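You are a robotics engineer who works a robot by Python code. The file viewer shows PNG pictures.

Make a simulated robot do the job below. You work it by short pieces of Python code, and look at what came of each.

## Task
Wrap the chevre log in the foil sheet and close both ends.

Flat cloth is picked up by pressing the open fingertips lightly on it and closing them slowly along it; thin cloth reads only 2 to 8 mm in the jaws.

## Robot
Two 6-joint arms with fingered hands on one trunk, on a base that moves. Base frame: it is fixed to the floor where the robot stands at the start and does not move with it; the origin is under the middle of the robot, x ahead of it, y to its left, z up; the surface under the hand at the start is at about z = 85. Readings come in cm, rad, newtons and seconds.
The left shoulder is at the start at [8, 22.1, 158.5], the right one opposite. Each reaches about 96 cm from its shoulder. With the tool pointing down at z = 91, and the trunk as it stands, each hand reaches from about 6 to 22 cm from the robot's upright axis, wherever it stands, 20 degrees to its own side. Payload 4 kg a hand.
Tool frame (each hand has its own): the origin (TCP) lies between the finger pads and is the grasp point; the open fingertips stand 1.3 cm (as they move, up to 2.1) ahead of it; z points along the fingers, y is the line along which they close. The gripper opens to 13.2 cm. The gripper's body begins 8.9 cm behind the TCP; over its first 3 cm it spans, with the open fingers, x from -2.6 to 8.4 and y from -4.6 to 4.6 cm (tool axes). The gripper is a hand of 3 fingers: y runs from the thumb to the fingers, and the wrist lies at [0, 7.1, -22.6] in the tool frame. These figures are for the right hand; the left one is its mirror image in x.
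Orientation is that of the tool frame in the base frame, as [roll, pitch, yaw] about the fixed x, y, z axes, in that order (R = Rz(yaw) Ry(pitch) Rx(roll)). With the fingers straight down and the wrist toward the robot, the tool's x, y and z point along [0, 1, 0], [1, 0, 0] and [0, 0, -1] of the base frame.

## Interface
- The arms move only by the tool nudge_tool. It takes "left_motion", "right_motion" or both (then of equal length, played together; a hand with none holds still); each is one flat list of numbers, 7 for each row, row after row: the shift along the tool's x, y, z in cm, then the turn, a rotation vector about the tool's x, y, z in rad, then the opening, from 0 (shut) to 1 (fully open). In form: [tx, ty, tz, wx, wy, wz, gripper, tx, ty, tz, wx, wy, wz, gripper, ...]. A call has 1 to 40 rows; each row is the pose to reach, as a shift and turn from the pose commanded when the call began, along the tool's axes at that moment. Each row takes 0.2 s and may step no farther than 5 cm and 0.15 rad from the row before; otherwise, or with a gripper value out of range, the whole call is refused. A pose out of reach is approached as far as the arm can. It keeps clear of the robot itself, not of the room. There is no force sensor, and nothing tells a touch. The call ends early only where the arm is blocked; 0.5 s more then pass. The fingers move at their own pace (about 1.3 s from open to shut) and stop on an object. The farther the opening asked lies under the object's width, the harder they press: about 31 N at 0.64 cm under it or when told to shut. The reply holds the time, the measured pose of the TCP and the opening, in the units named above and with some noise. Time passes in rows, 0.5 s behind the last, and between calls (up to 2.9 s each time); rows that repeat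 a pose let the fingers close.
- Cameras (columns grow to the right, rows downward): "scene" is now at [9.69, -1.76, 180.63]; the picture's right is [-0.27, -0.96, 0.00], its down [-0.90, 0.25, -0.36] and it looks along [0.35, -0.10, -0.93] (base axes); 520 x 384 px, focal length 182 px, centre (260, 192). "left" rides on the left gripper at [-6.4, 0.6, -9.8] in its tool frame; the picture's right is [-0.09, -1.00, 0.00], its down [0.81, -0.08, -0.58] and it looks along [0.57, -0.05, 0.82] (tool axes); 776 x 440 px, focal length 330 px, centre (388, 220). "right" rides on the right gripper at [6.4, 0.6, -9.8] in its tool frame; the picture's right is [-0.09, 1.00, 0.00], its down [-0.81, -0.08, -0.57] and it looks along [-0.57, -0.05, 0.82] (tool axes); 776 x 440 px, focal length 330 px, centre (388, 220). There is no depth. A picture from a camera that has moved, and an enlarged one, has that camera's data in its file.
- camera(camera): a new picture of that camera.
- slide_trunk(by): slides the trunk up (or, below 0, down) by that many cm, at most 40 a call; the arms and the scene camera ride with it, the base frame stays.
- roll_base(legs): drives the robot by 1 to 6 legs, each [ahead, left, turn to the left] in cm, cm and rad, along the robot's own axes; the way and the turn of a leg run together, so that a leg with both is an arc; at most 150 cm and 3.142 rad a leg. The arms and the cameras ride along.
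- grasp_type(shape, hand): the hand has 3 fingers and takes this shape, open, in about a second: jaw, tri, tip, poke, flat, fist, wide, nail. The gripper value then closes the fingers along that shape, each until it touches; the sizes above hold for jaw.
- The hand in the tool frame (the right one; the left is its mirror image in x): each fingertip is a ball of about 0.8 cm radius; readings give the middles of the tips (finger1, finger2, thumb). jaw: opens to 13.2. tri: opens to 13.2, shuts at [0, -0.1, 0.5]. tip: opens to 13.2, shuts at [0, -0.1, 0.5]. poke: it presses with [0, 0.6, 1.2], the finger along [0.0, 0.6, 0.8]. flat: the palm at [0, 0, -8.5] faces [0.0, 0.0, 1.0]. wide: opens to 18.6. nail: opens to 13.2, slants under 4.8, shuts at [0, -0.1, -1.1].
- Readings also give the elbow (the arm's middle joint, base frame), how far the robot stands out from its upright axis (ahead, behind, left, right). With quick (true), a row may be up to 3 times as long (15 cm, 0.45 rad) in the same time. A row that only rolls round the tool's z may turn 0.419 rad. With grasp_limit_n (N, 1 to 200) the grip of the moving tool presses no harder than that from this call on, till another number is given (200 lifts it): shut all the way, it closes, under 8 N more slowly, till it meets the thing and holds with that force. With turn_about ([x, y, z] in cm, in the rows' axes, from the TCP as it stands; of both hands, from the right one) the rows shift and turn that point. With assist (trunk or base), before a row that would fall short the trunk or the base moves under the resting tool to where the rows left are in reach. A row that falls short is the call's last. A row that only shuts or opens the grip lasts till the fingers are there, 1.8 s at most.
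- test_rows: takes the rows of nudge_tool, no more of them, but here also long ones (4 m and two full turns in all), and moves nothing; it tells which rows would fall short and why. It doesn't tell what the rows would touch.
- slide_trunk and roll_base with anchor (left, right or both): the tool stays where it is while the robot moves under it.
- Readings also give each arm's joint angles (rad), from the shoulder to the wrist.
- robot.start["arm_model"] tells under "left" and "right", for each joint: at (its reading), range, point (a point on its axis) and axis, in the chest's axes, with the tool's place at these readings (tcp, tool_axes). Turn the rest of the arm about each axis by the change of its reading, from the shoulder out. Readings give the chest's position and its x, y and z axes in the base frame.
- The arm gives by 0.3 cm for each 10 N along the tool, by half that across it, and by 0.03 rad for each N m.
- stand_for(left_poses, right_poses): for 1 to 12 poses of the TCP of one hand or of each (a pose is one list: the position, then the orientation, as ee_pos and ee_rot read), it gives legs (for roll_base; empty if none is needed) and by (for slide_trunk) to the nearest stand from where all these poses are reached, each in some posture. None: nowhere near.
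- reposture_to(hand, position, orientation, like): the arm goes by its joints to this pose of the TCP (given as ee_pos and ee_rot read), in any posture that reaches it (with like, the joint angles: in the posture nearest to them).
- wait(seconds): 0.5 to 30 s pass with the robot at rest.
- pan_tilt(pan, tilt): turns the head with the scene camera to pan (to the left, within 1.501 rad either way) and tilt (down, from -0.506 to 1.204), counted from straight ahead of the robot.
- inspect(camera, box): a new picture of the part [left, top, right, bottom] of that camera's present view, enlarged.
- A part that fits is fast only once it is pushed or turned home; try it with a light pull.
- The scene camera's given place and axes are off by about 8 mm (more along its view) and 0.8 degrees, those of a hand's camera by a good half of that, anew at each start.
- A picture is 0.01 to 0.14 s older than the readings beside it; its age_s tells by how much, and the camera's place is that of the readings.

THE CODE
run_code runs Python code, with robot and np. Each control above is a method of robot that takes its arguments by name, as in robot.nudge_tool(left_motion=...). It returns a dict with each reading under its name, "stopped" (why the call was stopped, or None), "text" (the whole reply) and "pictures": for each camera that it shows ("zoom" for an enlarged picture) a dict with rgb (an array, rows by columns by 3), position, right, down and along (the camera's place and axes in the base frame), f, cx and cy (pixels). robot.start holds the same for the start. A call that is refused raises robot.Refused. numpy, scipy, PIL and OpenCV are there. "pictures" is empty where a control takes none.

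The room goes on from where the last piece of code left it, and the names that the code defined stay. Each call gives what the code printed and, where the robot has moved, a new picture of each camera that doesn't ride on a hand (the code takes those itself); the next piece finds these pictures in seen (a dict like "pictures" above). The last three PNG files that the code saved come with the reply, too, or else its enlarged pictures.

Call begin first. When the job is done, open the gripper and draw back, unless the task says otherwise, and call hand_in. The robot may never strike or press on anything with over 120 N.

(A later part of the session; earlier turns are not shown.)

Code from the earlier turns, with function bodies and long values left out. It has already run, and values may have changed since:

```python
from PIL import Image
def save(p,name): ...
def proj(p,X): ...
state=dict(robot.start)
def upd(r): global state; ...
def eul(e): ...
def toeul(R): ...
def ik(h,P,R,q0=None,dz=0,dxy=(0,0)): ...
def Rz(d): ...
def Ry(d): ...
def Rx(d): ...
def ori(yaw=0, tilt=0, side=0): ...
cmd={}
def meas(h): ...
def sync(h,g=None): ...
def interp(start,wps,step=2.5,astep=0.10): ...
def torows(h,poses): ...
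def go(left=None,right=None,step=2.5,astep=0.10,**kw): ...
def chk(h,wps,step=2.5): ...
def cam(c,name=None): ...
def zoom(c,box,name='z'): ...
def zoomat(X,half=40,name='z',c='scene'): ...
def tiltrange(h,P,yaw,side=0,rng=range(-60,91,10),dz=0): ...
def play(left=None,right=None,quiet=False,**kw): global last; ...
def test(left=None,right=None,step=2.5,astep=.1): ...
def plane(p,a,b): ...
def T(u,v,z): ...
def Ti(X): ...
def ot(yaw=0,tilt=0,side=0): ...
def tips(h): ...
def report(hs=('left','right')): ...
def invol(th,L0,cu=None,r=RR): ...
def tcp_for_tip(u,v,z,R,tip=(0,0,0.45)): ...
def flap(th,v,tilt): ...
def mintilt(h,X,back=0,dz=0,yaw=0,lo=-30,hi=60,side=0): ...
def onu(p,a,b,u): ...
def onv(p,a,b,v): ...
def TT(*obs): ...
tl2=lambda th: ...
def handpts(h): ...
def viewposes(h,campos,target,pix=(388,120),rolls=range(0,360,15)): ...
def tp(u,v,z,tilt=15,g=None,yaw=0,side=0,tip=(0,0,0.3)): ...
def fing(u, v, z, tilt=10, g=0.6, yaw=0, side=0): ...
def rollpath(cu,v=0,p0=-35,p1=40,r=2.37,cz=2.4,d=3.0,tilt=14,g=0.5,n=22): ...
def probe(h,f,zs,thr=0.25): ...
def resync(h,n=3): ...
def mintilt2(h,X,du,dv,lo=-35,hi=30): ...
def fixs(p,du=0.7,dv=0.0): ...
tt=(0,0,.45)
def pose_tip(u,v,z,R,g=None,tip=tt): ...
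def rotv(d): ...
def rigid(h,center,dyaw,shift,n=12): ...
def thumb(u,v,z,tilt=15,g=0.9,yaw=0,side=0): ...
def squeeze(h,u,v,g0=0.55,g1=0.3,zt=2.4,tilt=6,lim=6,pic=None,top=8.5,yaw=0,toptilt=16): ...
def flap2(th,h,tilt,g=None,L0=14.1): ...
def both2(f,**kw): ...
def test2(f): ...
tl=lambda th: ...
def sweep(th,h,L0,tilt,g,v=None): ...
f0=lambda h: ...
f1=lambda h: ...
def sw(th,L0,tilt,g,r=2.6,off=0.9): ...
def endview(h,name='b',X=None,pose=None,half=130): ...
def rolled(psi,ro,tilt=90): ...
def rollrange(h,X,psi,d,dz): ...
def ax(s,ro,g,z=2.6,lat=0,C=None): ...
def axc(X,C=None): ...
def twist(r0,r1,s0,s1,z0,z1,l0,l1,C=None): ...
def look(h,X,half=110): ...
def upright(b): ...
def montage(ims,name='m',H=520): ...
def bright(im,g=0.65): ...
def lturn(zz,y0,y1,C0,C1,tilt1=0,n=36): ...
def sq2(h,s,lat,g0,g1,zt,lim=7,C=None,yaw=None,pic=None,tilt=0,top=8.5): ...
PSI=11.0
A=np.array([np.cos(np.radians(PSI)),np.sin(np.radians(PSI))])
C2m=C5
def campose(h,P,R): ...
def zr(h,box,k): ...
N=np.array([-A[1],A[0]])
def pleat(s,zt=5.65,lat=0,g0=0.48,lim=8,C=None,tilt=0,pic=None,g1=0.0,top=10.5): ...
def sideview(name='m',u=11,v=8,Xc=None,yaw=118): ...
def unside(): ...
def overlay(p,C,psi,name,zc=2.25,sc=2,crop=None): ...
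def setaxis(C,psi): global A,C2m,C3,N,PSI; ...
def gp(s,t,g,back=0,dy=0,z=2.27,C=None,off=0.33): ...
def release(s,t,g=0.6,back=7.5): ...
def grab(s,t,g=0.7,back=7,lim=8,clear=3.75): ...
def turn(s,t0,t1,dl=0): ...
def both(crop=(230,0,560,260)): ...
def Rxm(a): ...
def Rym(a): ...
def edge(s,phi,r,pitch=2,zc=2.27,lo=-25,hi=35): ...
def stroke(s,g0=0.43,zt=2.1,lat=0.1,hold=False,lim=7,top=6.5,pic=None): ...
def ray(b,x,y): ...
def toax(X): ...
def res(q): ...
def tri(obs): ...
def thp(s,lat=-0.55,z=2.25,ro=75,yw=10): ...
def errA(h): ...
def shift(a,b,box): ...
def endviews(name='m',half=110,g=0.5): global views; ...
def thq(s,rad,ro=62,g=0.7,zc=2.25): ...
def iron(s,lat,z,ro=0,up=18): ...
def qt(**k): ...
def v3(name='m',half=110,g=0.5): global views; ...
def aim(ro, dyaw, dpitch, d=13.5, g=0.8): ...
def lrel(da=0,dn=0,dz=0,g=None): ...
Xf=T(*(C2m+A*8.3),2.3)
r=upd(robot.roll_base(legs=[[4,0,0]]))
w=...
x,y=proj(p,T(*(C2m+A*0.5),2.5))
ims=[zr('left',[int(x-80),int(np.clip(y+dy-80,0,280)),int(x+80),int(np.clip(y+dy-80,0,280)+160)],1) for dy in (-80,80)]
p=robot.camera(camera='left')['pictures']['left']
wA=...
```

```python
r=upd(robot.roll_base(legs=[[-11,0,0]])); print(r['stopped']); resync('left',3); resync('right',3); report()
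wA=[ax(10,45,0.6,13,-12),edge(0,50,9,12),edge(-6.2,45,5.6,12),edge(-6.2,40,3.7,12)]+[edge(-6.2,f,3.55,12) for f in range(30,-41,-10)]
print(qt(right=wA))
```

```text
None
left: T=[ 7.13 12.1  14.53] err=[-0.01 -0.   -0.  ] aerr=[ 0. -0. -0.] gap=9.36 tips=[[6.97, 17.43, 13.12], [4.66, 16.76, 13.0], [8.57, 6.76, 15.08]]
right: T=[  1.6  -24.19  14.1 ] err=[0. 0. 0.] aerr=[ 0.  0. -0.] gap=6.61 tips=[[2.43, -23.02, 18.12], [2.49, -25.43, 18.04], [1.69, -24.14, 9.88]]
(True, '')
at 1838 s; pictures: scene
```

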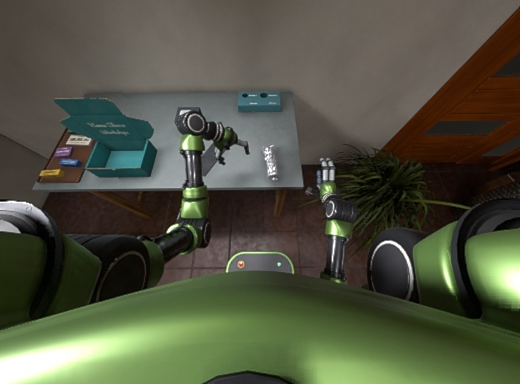

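```python
w=[tp(20,12,12,-35,0.6,yaw=112,tip=tt),tp(22,9,8,-50,0.6,yaw=112,tip=tt)]; assert test(left=w); go(left=w,quiet=True)
go(right=wA[:1],quiet=True)
r=upd(robot.grasp_type(shape='flat',hand='right')); cmd['right'][2]=1.0
go(right=wA[1:3],step=1.5); print(last['right_fingertips'])
def lv():
    p=robot.camera(camera='left')['pictures']['left']; x,y=proj(p,T(*(C2m+A*3.5),3))
    y0=int(np.clip(y-130,0,180)); return bright(zr('left',[int(x-110),y0,int(x+110),y0+260],1),.75)
i0=lv()
go(right=wA[3:8],step=0.5,astep=0.08); i1=lv()
go(right=wA[8:],step=0.5,astep=0.08); i2=lv(); print(last['right_fingertips'])
montage([i0,i1,i2],'m',460)
```

```text
right: T=[17.23 -6.    8.67] err=[-0.    0.15 -0.23] aerr=[ 0.1  -0.17 -0.04] gap=0.0 tips=[[18.97, -8.28, 8.13], [18.36, -7.02, 6.01], [17.36, -7.49, 7.6]]
[[1.23, 2.09, 1.61], [-1.3, 2.24, 1.63], [-0.01, 1.82, 0.25]]
right: T=[17.  -0.9  7.1] err=[ 0.12  0.02 -0.14] aerr=[ 0.01 -0.21  0.14] gap=0.0 tips=[[18.72, -3.05, 8.03], [18.22, -3.24, 5.55], [17.15, -2.73, 7.08]]
right: T=[16.72  1.71  5.19] err=[ 0.03 -0.    0.02] aerr=[ 0.05 -0.37  0.31] gap=0.0 tips=[[18.38, 0.03, 7.02], [17.98, -1.05, 4.81], [16.86, -0.16, 6.04]]
[[1.19, 2.22, 1.6], [-1.3, 2.24, 1.63], [-0.02, 2.04, 0.26]]
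at 1856 s; pictures: scene, m.png
```

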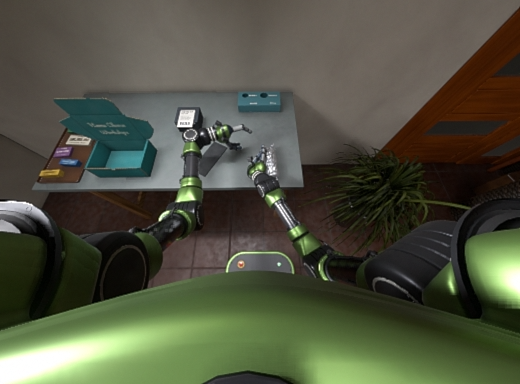

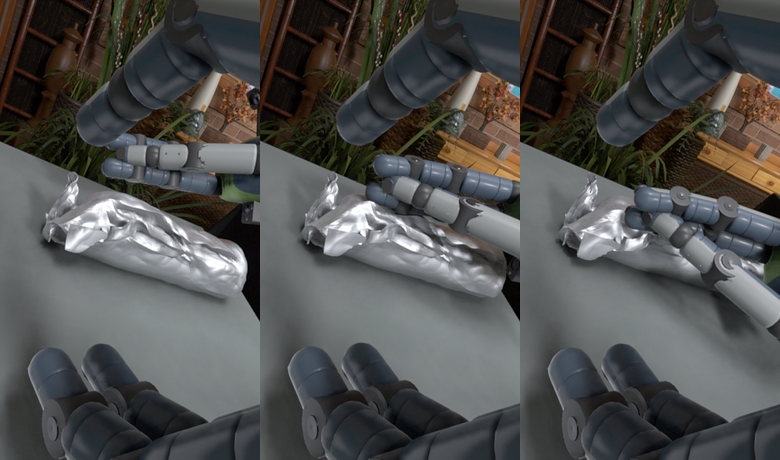

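```python
w=[edge(-6.2,-50,3.55,12),edge(-6.2,-60,3.55,12),edge(-6.2,-70,3.6,12)]
w2=[edge(-6.2,-68,5.0,12),edge(-5,-40,8,12),edge(-3,0,9,12),edge(0,50,10,12)]
assert test(right=w+w2); go(right=w,step=0.5,astep=0.08); i1=lv()
go(right=w2[:1],step=0.5,quiet=True); go(right=w2[1:],step=1.5,quiet=True)
p=robot.camera(camera='left')['pictures']['left']; x,y=proj(p,T(*(C2m+A*0.5),2.5))
ims=[zr('left',[int(x-80),int(np.clip(y+dy-80,0,280)),int(x+80),int(np.clip(y+dy-80,0,280)+160)],1) for dy in (-80,80)]
montage([bright(i,.7) for i in ims],'m',760); zoomat(T(*C2m,2.3),26,'z')
```

```text
right: T=[16.47  2.98  3.71] err=[-0.15  0.16  0.03] aerr=[-0.08 -0.23  0.17] gap=0.0 tips=[[18.12, 1.3, 5.54], [17.74, 0.24, 3.45], [16.6, 1.11, 4.56]]
at 1862 s; pictures: scene, m.png, z.png
```

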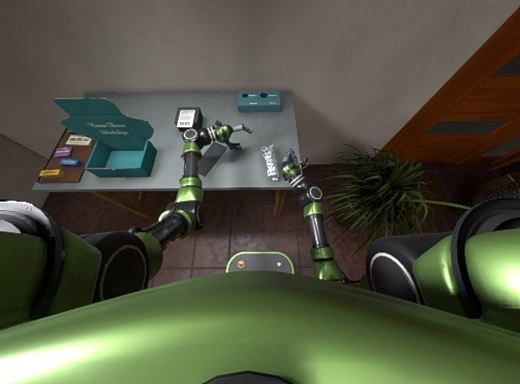

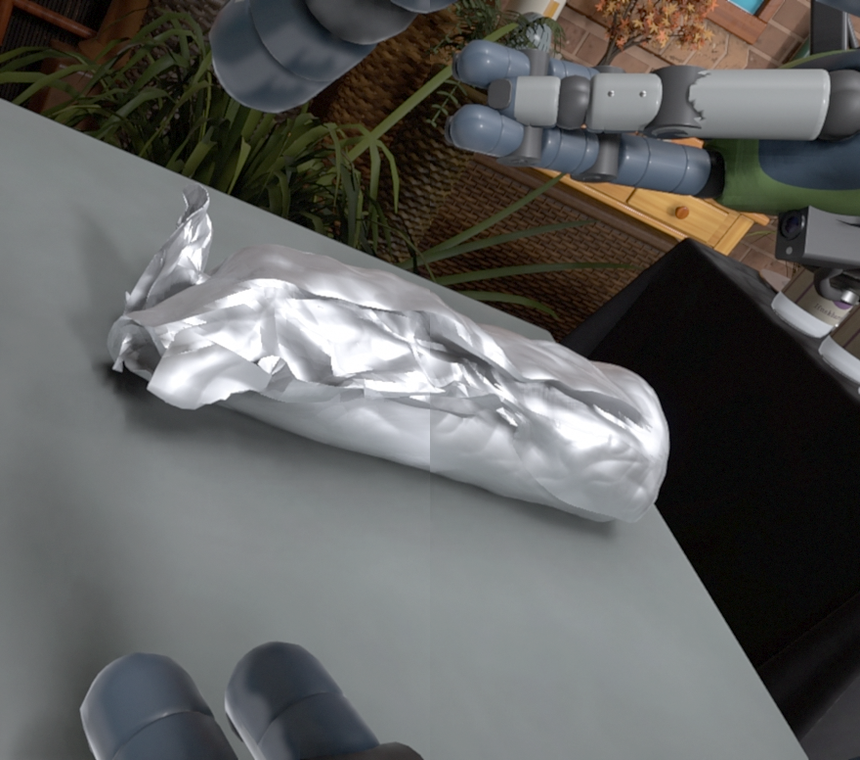

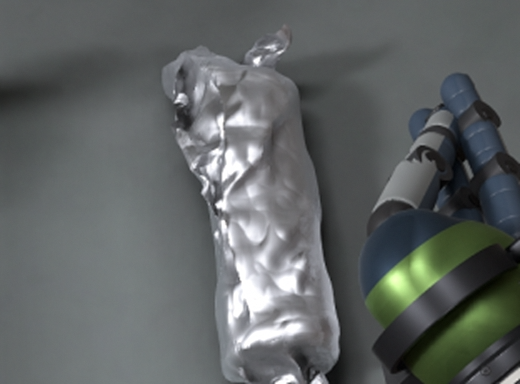

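```python
w=[edge(12,50,9,5),ax(19,70,None,6,-3)]; print(qt(right=w)); assert test(right=w); go(right=w,quiet=True)
r=upd(robot.grasp_type(shape='jaw',hand='right')); cmd['right'][2]=1.0
w=[ax(17,80,0.8,2.0,-1.5)]; print(qt(right=w)); assert test(right=w); go(right=w,quiet=True)
w=[tp(20,10,13,-30,0.6,yaw=108,tip=tt),gp(-4.8,0,0.6,8)]; assert test(left=w); go(left=w,quiet=True)
both()
```

```text
(True, '')
(True, '')
at 1871 s; pictures: scene, m.png
```

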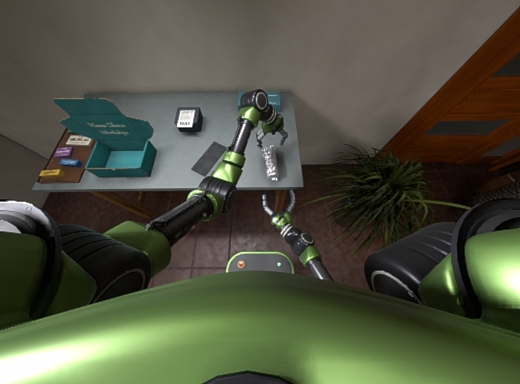

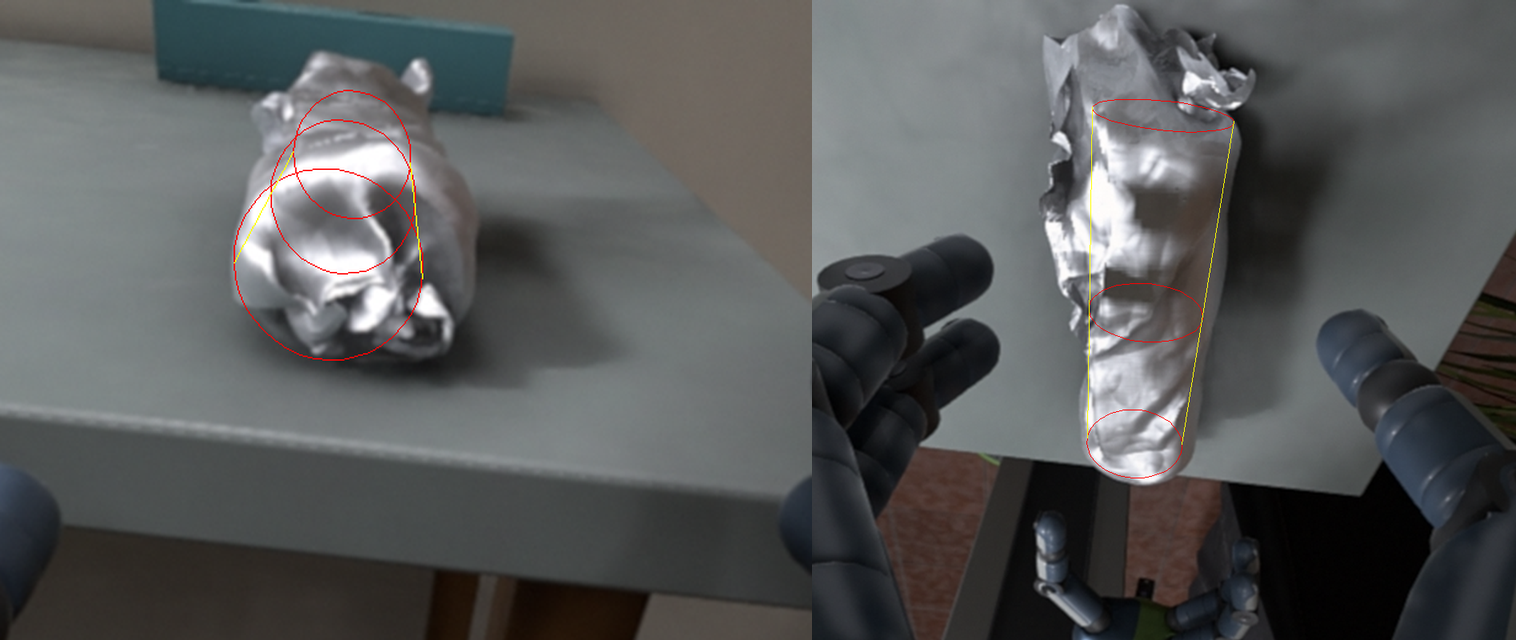

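```python
Cc=C2m-N*0.1
go(left=[gp(-4.4,0,0.44,6.0,C=Cc)],quiet=True)
go(left=[gp(-4.4,0,0.44,0,z=1.7,C=Cc)],step=0.6,quiet=True)
go(left=[gp(-4.4,0,0.33,0,z=1.7,C=Cc)+(6,),(None,None,None,3)],grasp_limit_n=4)
cam('right','r0')
go(left=[(None,None,0.45,3),(None,None,0.6,3)],quiet=True); go(left=[gp(-4.4,0,0.6,3,C=Cc)],step=0.6,quiet=True); go(left=[gp(-4.8,0,0.6,8)],step=1.2,quiet=True)
both()
```

```text
left: T=[16.18 -3.77  2.56] err=[-0.11 -0.08  0.08] aerr=[-0.02 -0.06  0.03] gap=4.72 tips=[[17.17, -0.48, 2.06], [14.77, -0.69, 2.02], [16.38, -6.91, 2.15]]
at 1883 s; pictures: scene, r0.png, m.png
```

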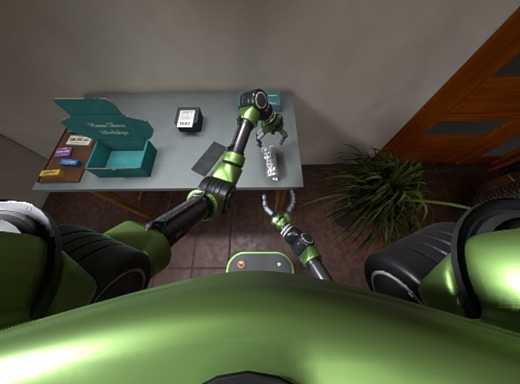

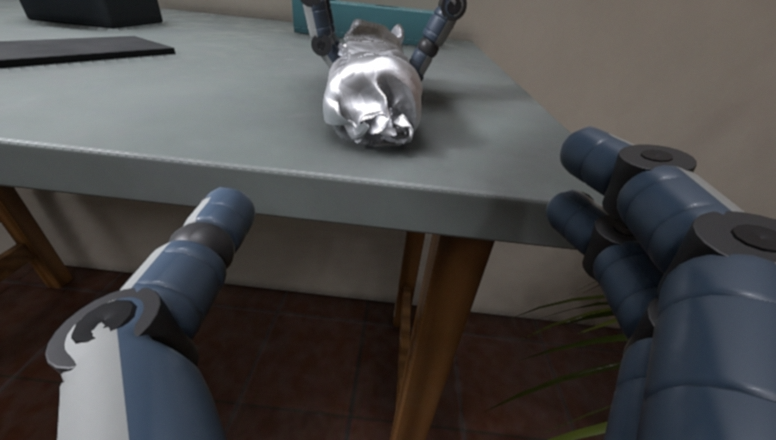

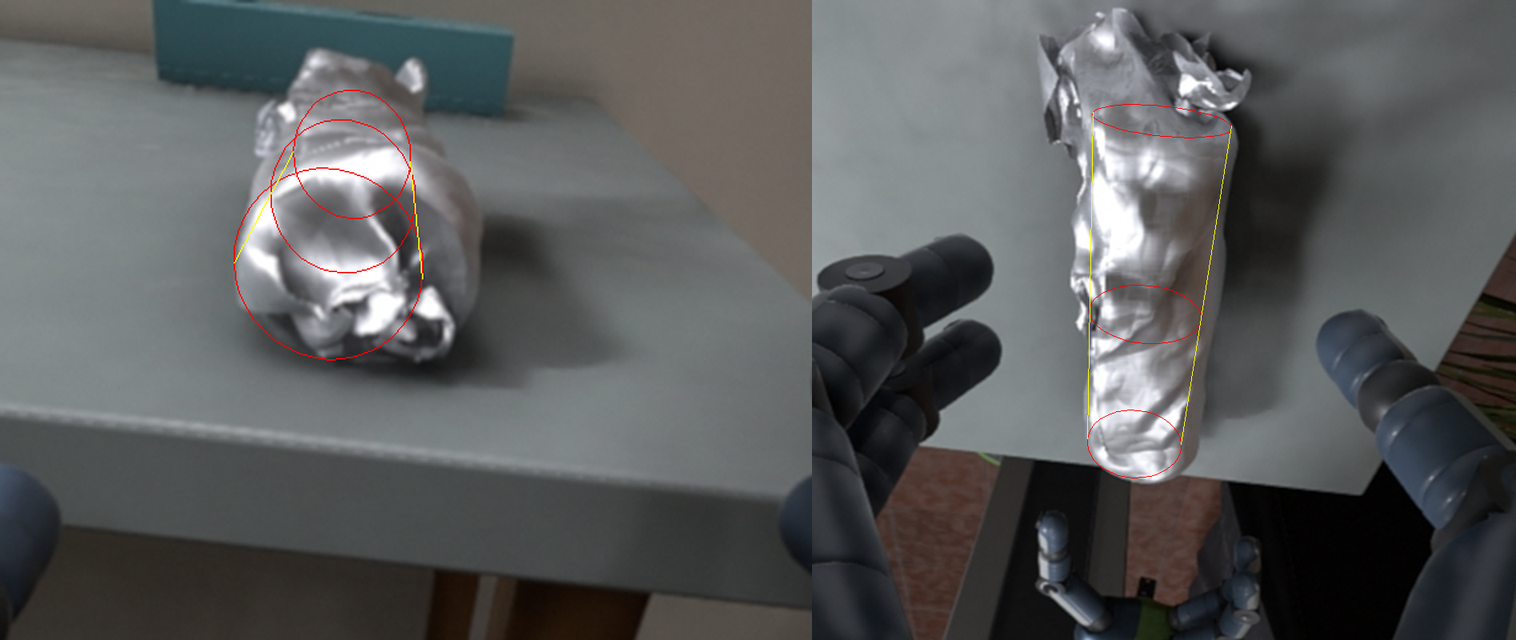

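```python
go(left=[tp(16,10,14,-10,0.7,yaw=105,tip=tt)],quiet=True)
Xe=T(*(C2m-A*8.0),2.3); ims=[]
for w in (ax(15.5,80,0.8,-1.5,-1.0),aim(80,22,-8,d=15.5),ax(15.5,10,0.8,2.3,-4.5),ax(15.5,0,0.8,2.3,2.5)):
    ok=qt(right=[w]); P,R,_=w
    tipsu=[Ti(P+R@np.array(t))[0] for t in ([1.2,6.1,1.4],[-1.2,6.1,1.4],[0,-6.1,1.4])]
    print(ok,campose('right',P,R)[0],np.round(tipsu,1))
    if ok[0] and max(tipsu)<-0.3:
        go(right=[w],quiet=True); ims.append(bright(look('right',Xe,80)['rgb'],.55))
while len(ims)<4: ims.append(ims[0]*0)
Image.fromarray(np.vstack([np.hstack(ims[:2]),np.hstack(ims[2:4])]).astype(np.uint8)).save('m.png')
```

```text
(True, '') [-13.8  -6.2   4.9] [-2.2 -2.1 -3. ]
(True, '') [-13.  -12.1   6.2] [ 0.3  0.8 -4.5]
(True, '') [-13.9  -4.    4. ] [-2.3 -2.2 -2.4]
(True, '') [-14.4   3.2   2.9] [-2.9 -2.7 -2.8]
at 1891 s; pictures: scene, m.png
```

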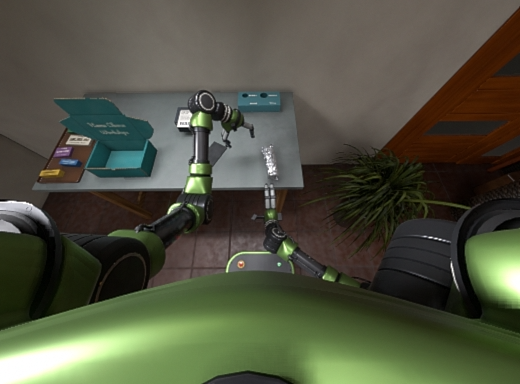

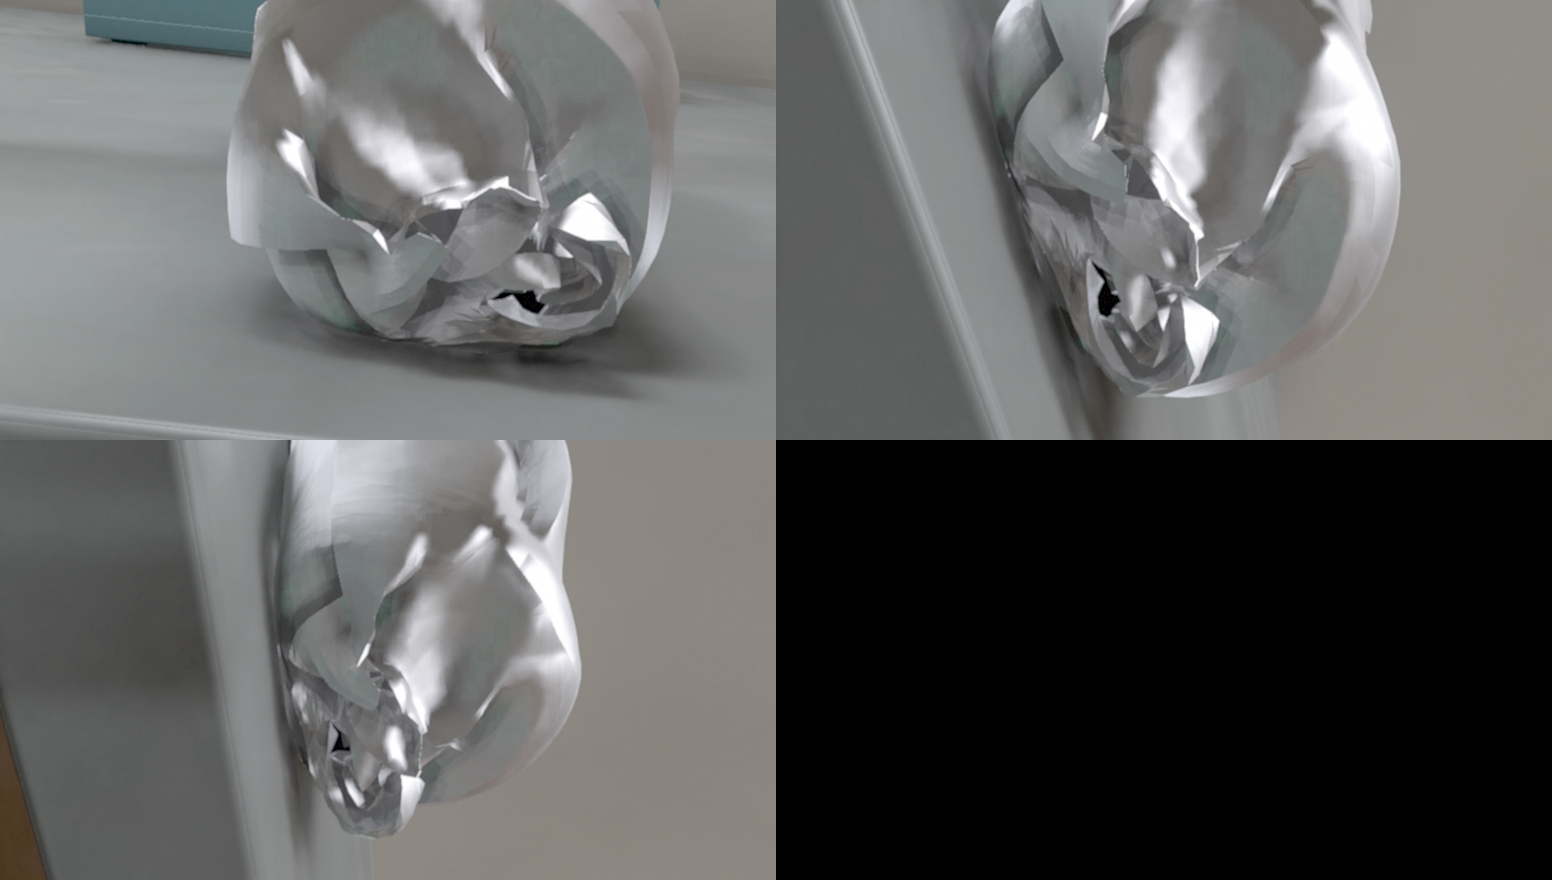

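```python
vA=look('right',Xe,60)
w=[ax(15.5,10,0.8,2.3,-4.5)]; go(right=w,quiet=True); vB=look('right',Xe,60)
w=[ax(15.5,80,0.8,-1.5,-1.0)]; assert test(right=w); go(right=w,quiet=True); vC=look('right',Xe,60)
upd(robot.wait(seconds=30)); vC2=look('right',Xe,60)
w=[ax(15.5,80,0.8,5,-1.0)]; assert test(right=w); go(right=w,quiet=True); vD=look('right',Xe,60)
print(shift(vC['rgb'],vC2['rgb'],(400,200,700,400)), np.abs(vC['rgb'].astype(float)-vC2['rgb']).mean())
Image.fromarray(np.vstack([np.hstack([bright(vA['rgb'],.55),bright(vB['rgb'],.55)]),np.hstack([bright(vC2['rgb'],.55),bright(vD['rgb'],.55)])]).astype(np.uint8)).save('m.png')
```

```text
(2, 1, 0.96) 3.2241672524211182
at 1926 s; pictures: scene, m.png
```

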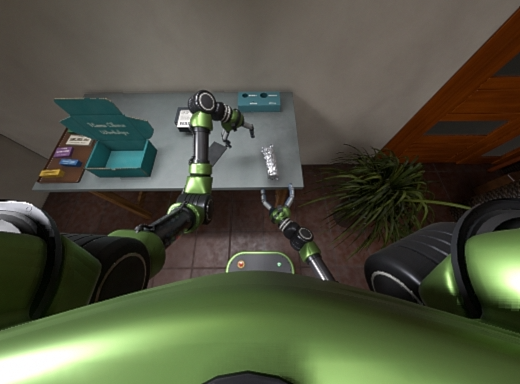

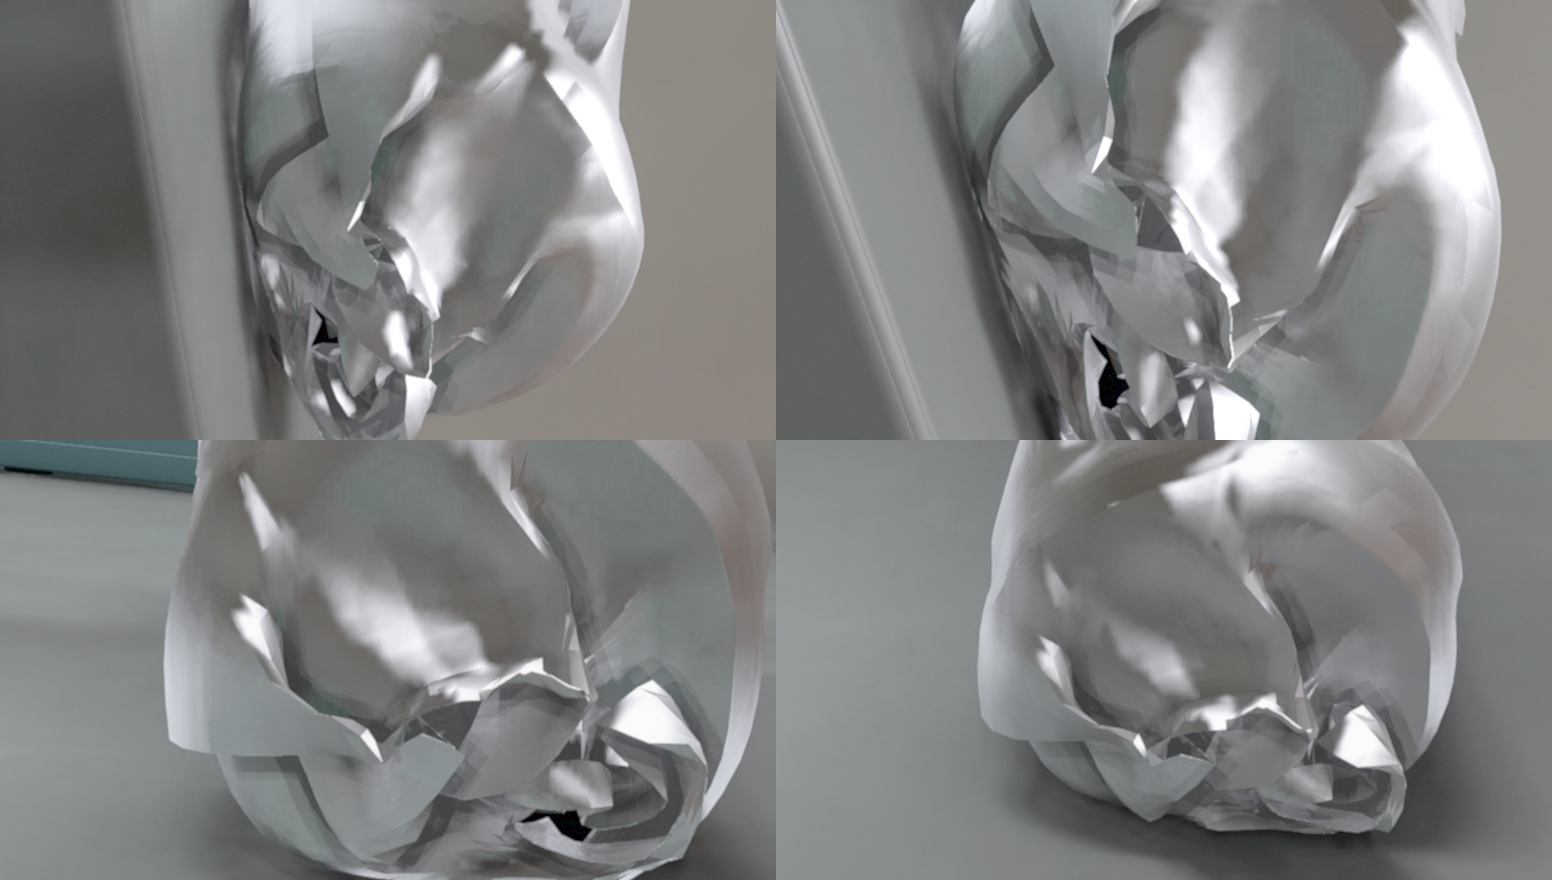

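```python
print('hole',toax(tri([(vA,325,330),(vB,1112-776,385),(vC2,568,383)])))
print('small lip',toax(tri([(vA,355,390),(vB,1152-776,425),(vC2,611,365),(vD,1331-776,358)])))
print('ridge tip',toax(tri([(vA,428,372),(vB,1232-776,366),(vC2,585,256),(vD,1310-776,292)])))
print('rosette top',toax(tri([(vA,410,377),(vC2,653,241),(vD,1362-776,266)])))
print('rosette corner',toax(tri([(vC2,686,418),(vD,1390-776,390)])))
print('left lip',toax(tri([(vA,375,275),(vB,1136-776,248),(vC2,460,315),(vD,1212-776,322)])))
print('cap crease',toax(tri([(vA,545,258),(vB,1358-776,208),(vC2,513,50),(vD,1253-776,128)])))
print('cap star',toax(tri([(vA,475,335),(vB,1285-776,313),(vC2,590,218),(vD,1312-776,250)])))
```

```text
hole [ 7.64 -1.66  1.15]
small lip [ 9.11 -1.89  1.53]
ridge tip [ 9.31 -1.54  2.46]
rosette top [ 8.16 -2.37  2.25]
rosette corner [ 9.52 -2.82  1.1 ]
left lip [ 8.98 -0.43  1.85]
cap crease [ 8.21 -0.74  3.92]
cap star [ 8.98 -1.43  2.91]
at 1926 s; pictures: none, as the robot has not moved
```

```python
w=[ax(17,85,0.9,5.5,0)]; assert test(right=w); go(right=w,quiet=True)
r=upd(robot.grasp_type(shape='flat',hand='right')); cmd['right'][2]=1.0
upd(robot.wait(seconds=1.5)); ft=np.array(state['right_fingertips'][1]); print(state['right_fingertips'])
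def low(s,lat,z,up=3):
    R=rolled(PSI,90)@Rxm(-up); p=C2m-A*s+N*lat
    return pose_tip(p[0],p[1],z,R,None,tip=tuple(ft))
w=[low(12,-1.55,4.2),low(9.6,-1.55,4.0)]; w2=[low(9.3,-1.55,3.6),low(9.2,-1.6,2.4),low(9.1,-1.65,1.25)]
print(qt(right=w+w2)); assert test(right=w+w2)
go(right=w,step=0.9); print(np.round(toax(tips('right')[1]),2))
wl=[tp(8,10,12,-35,0.6,yaw=125,tip=tt),tp(3,6,6,-55,0.6,yaw=135,tip=tt)]; print(qt(left=wl),campose('left',*wl[-1][:2]))
cam('right','r')
```

```text
[[1.22, 2.4, 1.61], [-1.13, 2.25, 1.67], [0.02, 2.13, 0.19]]
(True, '')
right: T=[ 0.96 -3.9   4.89] err=[ 0.25 -0.01 -0.24] aerr=[-0.1  -0.32  0.09] gap=0.0 tips=[[2.61, -6.27, 6.12], [2.68, -6.12, 3.77], [1.19, -6.03, 4.92]]
[ 9.34 -1.58  3.77]
(True, '') (array([ 1.3, 16.7, 11.4]), array([ 0.09, -0.9 , -0.43]))
at 1932 s; pictures: scene, r.png
```

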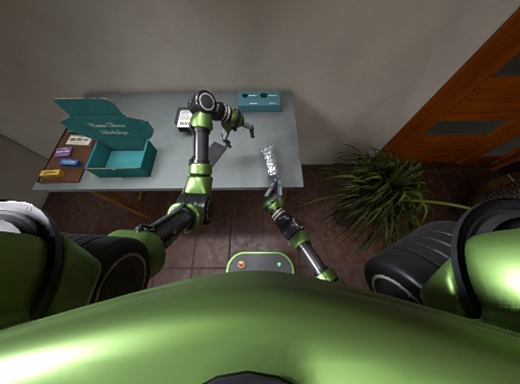

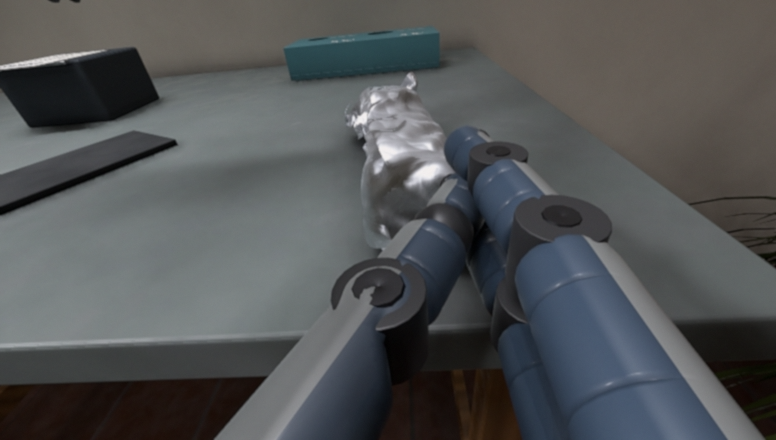

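```python
wl=[tp(8,12,12,-35,0.6,yaw=120,tip=tt),tp(4,7,6.5,-58,0.6,yaw=130,tip=tt)]; assert test(left=wl); go(left=wl,quiet=True)
def lz():
    p=robot.camera(camera='left')['pictures']['left']; x,y=proj(p,T(*(C2m-A*8.5),2.6))
    return bright(zr('left',[int(x-70),int(y-70),int(x+70),int(y+70)],1),.65)
montage([lz()],'m',600)
```

```text
at 1935 s; pictures: scene, m.png
```

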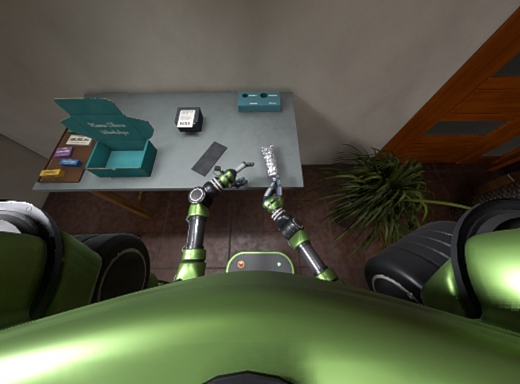

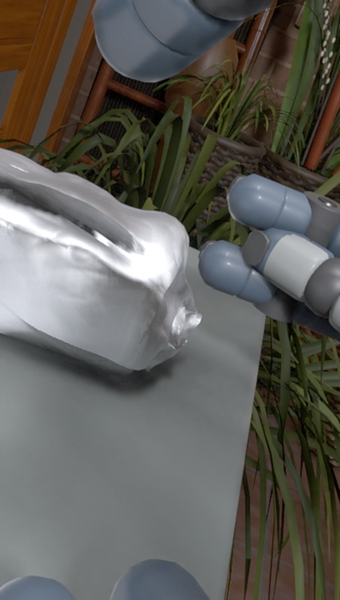

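```python
go(right=[low(9.35,-1.55,3.6),low(9.25,-1.6,2.5)],step=0.25); print(np.round(toax(tips('right')[1]),2)); i0=lz()
go(right=[low(9.15,-1.65,1.4)],step=0.25); print(np.round(toax(tips('right')[1]),2)); i1=lz()
go(right=[low(10.2,-1.65,1.5),low(12,-1.65,2.0)],step=0.5,quiet=True); i2=lz()
montage([i0,i1,i2],'m2',600)
w=[ax(17,85,None,5.5,0)]; assert test(right=w); go(right=w,quiet=True)
r=upd(robot.grasp_type(shape='jaw',hand='right')); cmd['right'][2]=1.0
w=[ax(15.5,80,0.8,-1.5,-1.0)]; assert test(right=w); go(right=w,quiet=True); vC=look('right',Xe,70)
w=[ax(15.5,10,0.8,2.3,-4.5)]; assert test(right=w); go(right=w,quiet=True); vB=look('right',Xe,70)
montage([bright(vC['rgb'],.55),bright(vB['rgb'],.55)],'m',440)
```

```text
right: T=[ 1.12 -3.96  3.48] err=[ 0.06 -0.05 -0.15] aerr=[-0.1  -0.32  0.09] gap=0.0 tips=[[2.77, -6.33, 4.71], [2.84, -6.18, 2.36], [1.35, -6.09, 3.51]]
[ 9.19 -1.65  2.36]
right: T=[ 1.16 -3.88  2.51] err=[-0.    0.08 -0.02] aerr=[-0.25 -0.3  -0.08] gap=0.0 tips=[[2.8, -6.24, 3.75], [2.82, -5.82, 1.33], [1.42, -5.97, 2.51]]
[ 9.18 -1.29  1.33]
at 1947 s; pictures: scene, m2.png, m.png
```

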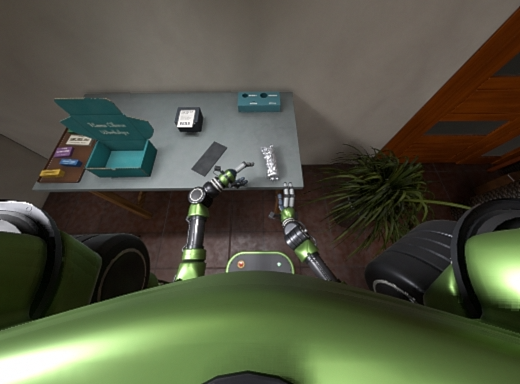

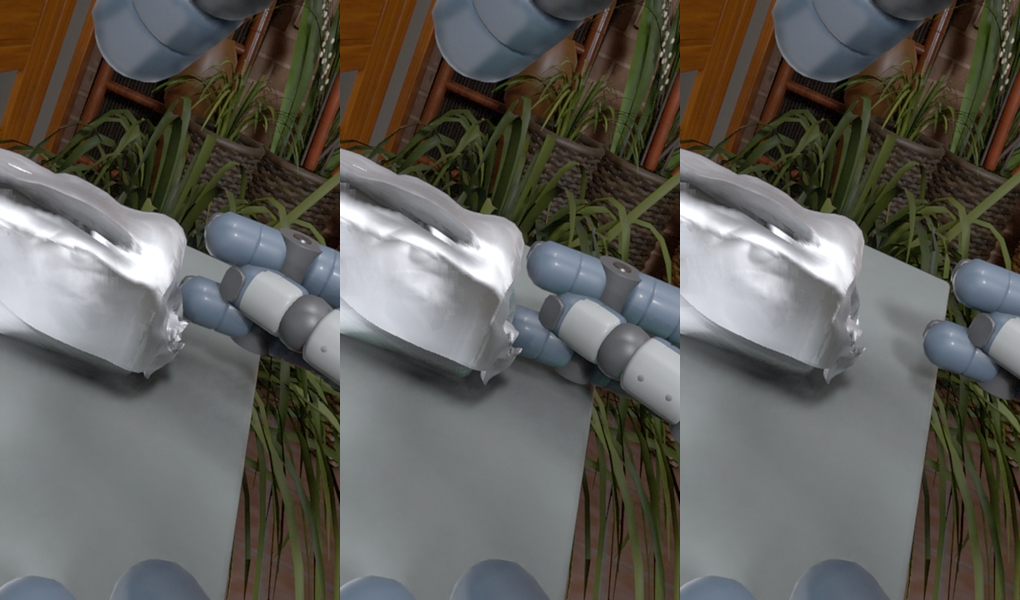

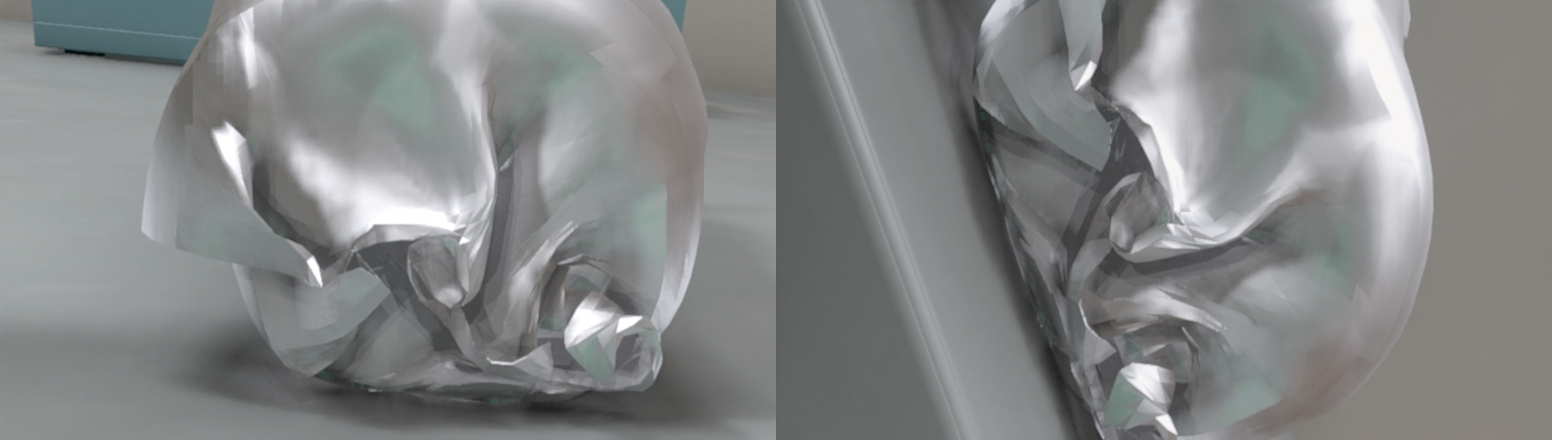

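```python
go(left=[tp(8,12,12,-35,0.6,yaw=120,tip=tt),tp(12,12,15,-10,0.7,yaw=105,tip=tt)],quiet=True)
ims=[]
w=[ax(15.5,0,0.8,2.3,2.5)]; assert test(right=w); go(right=w,quiet=True); ims.append(bright(look('right',Xe,70)['rgb'],.55))
w=[ax(15.5,10,0.8,2.3,-4.5),ax(15.5,80,0.8,5,-2.0)]; assert test(right=w); go(right=w,quiet=True); ims.append(bright(look('right',Xe,70)['rgb'],.55))
w=[aim(80,22,-8,d=17.5)]; ok=qt(right=w); print(ok)
if ok[0]: go(right=w,quiet=True); ims.append(bright(look('right',Xe,70)['rgb'],.55))
for w in ([tp(0,-14,10,80,0.7,yaw=35,tip=tt),tp(11,-15,8,62,0.7,yaw=80,tip=tt)],[tp(0,-14,10,80,0.7,yaw=35,tip=tt),tp(8,-13,8,65,0.7,yaw=65,tip=tt)]):
    ok=qt(right=w); print(ok,campose('right',*w[-1][:2]))
    if ok[0]:
        go(right=w,quiet=True); p=robot.camera(camera='right')['pictures']['right']; x,y=proj(p,T(*C2m,2.3))
        b=robot.inspect(camera='right',box=[int(x-250),max(0,int(y-150)),int(x+250),min(440,int(y+150))])['pictures']['zoom']; save(p,'r.png'); break
while len(ims)<4: ims.append(ims[0]*0)
Image.fromarray(np.vstack([np.hstack(ims[:2]),np.hstack(ims[2:4])]).astype(np.uint8)).save('m.png')
```

```text
(True, '')
(False, "right hand would fall short: row 2, 3, 4, 5, 6, 7, 8, 9, 10, 11, 12, 13, 14, 15, 16, 17 (row 2: the arm would meet the robot's body; short by 0.6 cm and 0.07 rad; another") (array([  3.2, -22.5,  13.3]), array([ 0.68,  0.59, -0.43]))
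(False, "right hand would fall short: row 2, 3, 4, 5, 6, 7, 8, 9, 10, 11, 12, 13, 14, 15, 16, 17 (row 2: the arm would meet the robot's body; short by 0.6 cm and 0.07 rad; another") (array([ -1.6, -18.5,  12.9]), array([ 0.82,  0.41, -0.39]))
at 1956 s; pictures: scene, m.png
```

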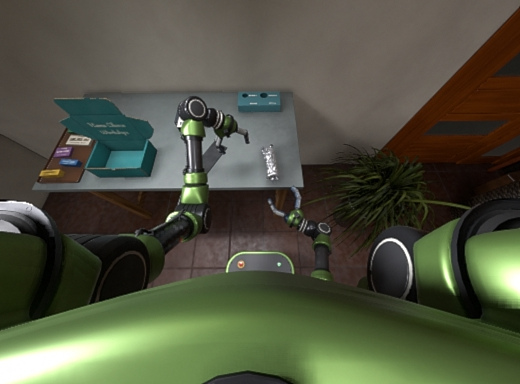

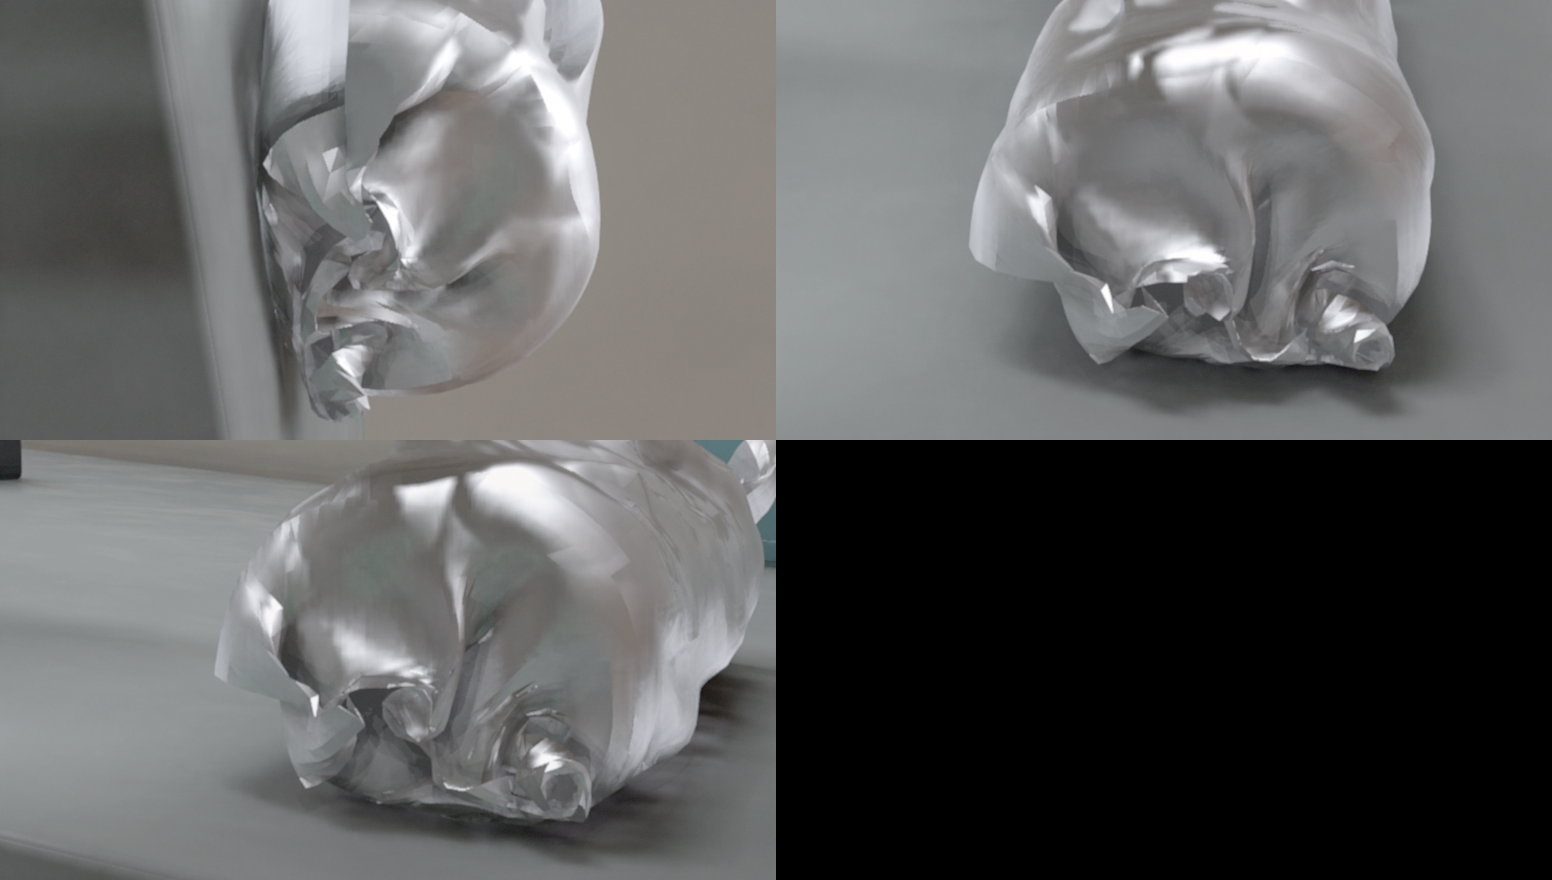

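```python
w=[ax(17,70,0.7,7,-3),ax(16,20,0.6,10,-6),tp(0,-24,14,85,0.5,tip=tt)]; ok=qt(right=w); print(ok); assert ok[0]; go(right=w,quiet=True)
r=upd(robot.roll_base(legs=[[11,0,0]])); print(r['stopped']); resync('left',3); resync('right',3); report()
ims=[]; Xf=T(*(C2m+A*8.3),2.3)
go(left=[tp(27,6,11,0,0.7,yaw=115,tip=tt)],quiet=True)
for w in (tp(27,4,4.0,0,0.7,yaw=128,side=15,tip=tt),tp(27,-2.5,3.0,0,0.9,yaw=95,side=20,tip=tt),tp(26,-9,4.0,0,0.7,yaw=62,side=3,tip=tt)):
    ok=qt(left=[w]); print(ok)
    if ok[0]:
        go(left=[w],quiet=True); b=look('left',Xf,100); ims.append(bright(b['rgb'][::-1,::-1],.55))
while len(ims)<4: ims.append(ims[0]*0)
Image.fromarray(np.vstack([np.hstack(ims[:2]),np.hstack(ims[2:4])]).astype(np.uint8)).save('m.png'); cam('left','l')
```

```text
(True, '')
None
left: T=[22.98 12.   15.46] err=[ 0.01 -0.    0.  ] aerr=[-0. -0. -0.] gap=9.2 tips=[[22.75, 17.35, 14.09], [20.49, 16.7, 14.02], [24.43, 6.67, 16.04]]
right: T=[ 10.49 -23.92  13.69] err=[0. 0. 0.] aerr=[-0. -0.  0.] gap=6.5 tips=[[11.3, -22.75, 17.66], [11.39, -25.18, 17.68], [10.52, -23.98, 9.49]]
(True, '')
(True, '')
(True, '')
at 1973 s; pictures: scene, m.png, l.png
```

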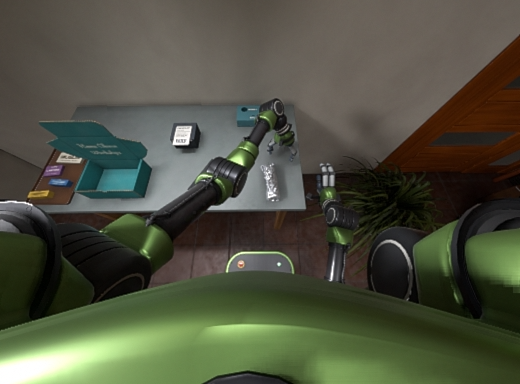

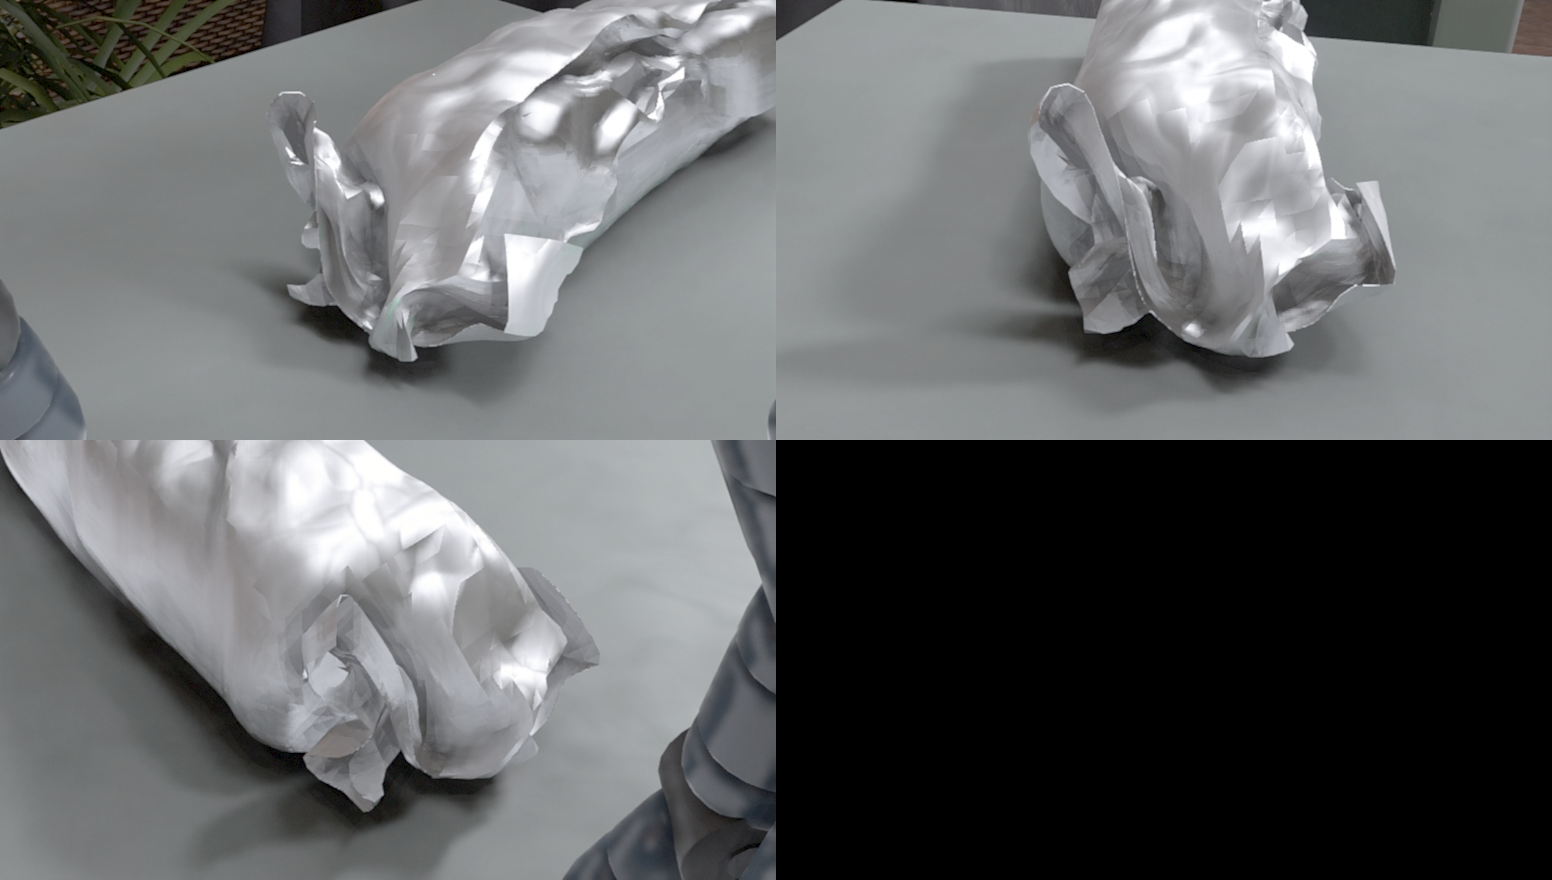

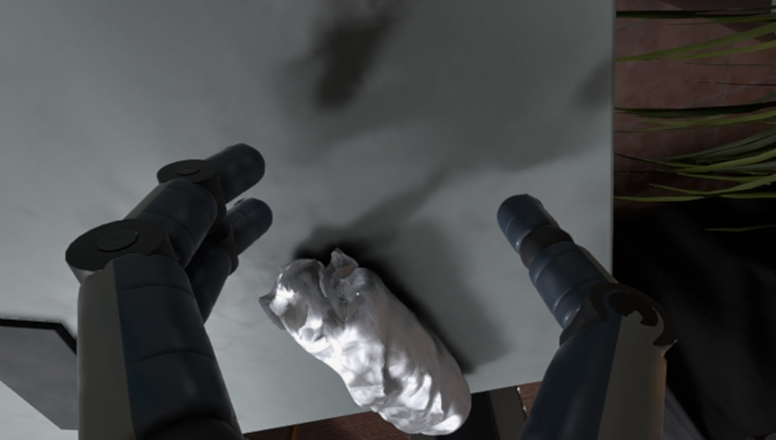

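```python
w=[tp(26,-7,13,0,0.9,yaw=75,tip=tt),tp(22,10,20,-10,1.0,yaw=105,tip=tt)]; assert test(left=w); go(left=w,quiet=True)
w=[tp(11,-25,19,85,1.0,tip=tt)]; ok=qt(right=w); print(ok)
if ok[0]: go(right=w,quiet=True)
else: go(right=[(None,None,1.0,5)],quiet=True)
r=upd(robot.roll_base(legs=[[-22,0,0]])); print(r['stopped']); resync('left',3); resync('right',3)
upd(robot.wait(seconds=20)); report()
zoomat(T(*C2m,2.3),26,'z'); zoom('scene',[20,60,330,220],'z2')
Image.fromarray(robot.start['pictures']['scene']['rgb'].astype(np.uint8)).resize((1040,768)).save('start.png')
```

```text
(False, "right hand would fall short: row 1, 2, 3 (row 1: the arm would meet the robot's body; short by 1.4 cm and 0.0 rad; the last pose is in reach with the trunk moved by 20.0 ")
None
left: T=[ 0.08 10.02 20.37] err=[ 0. -0.  0.] aerr=[ 0.02 -0.01  0.04] gap=13.11 tips=[[-0.59, 17.32, 18.53], [-2.95, 16.62, 18.54], [2.05, 2.81, 21.31]]
right: T=[-11.3  -23.62  13.82] err=[0. 0. 0.] aerr=[-0.  0. -0.] gap=13.18 tips=[[-10.19, -22.52, 21.18], [-10.16, -24.91, 21.12], [-11.49, -23.57, 6.39]]
at 2004 s; pictures: scene, z.png, z2.png, start.png
```

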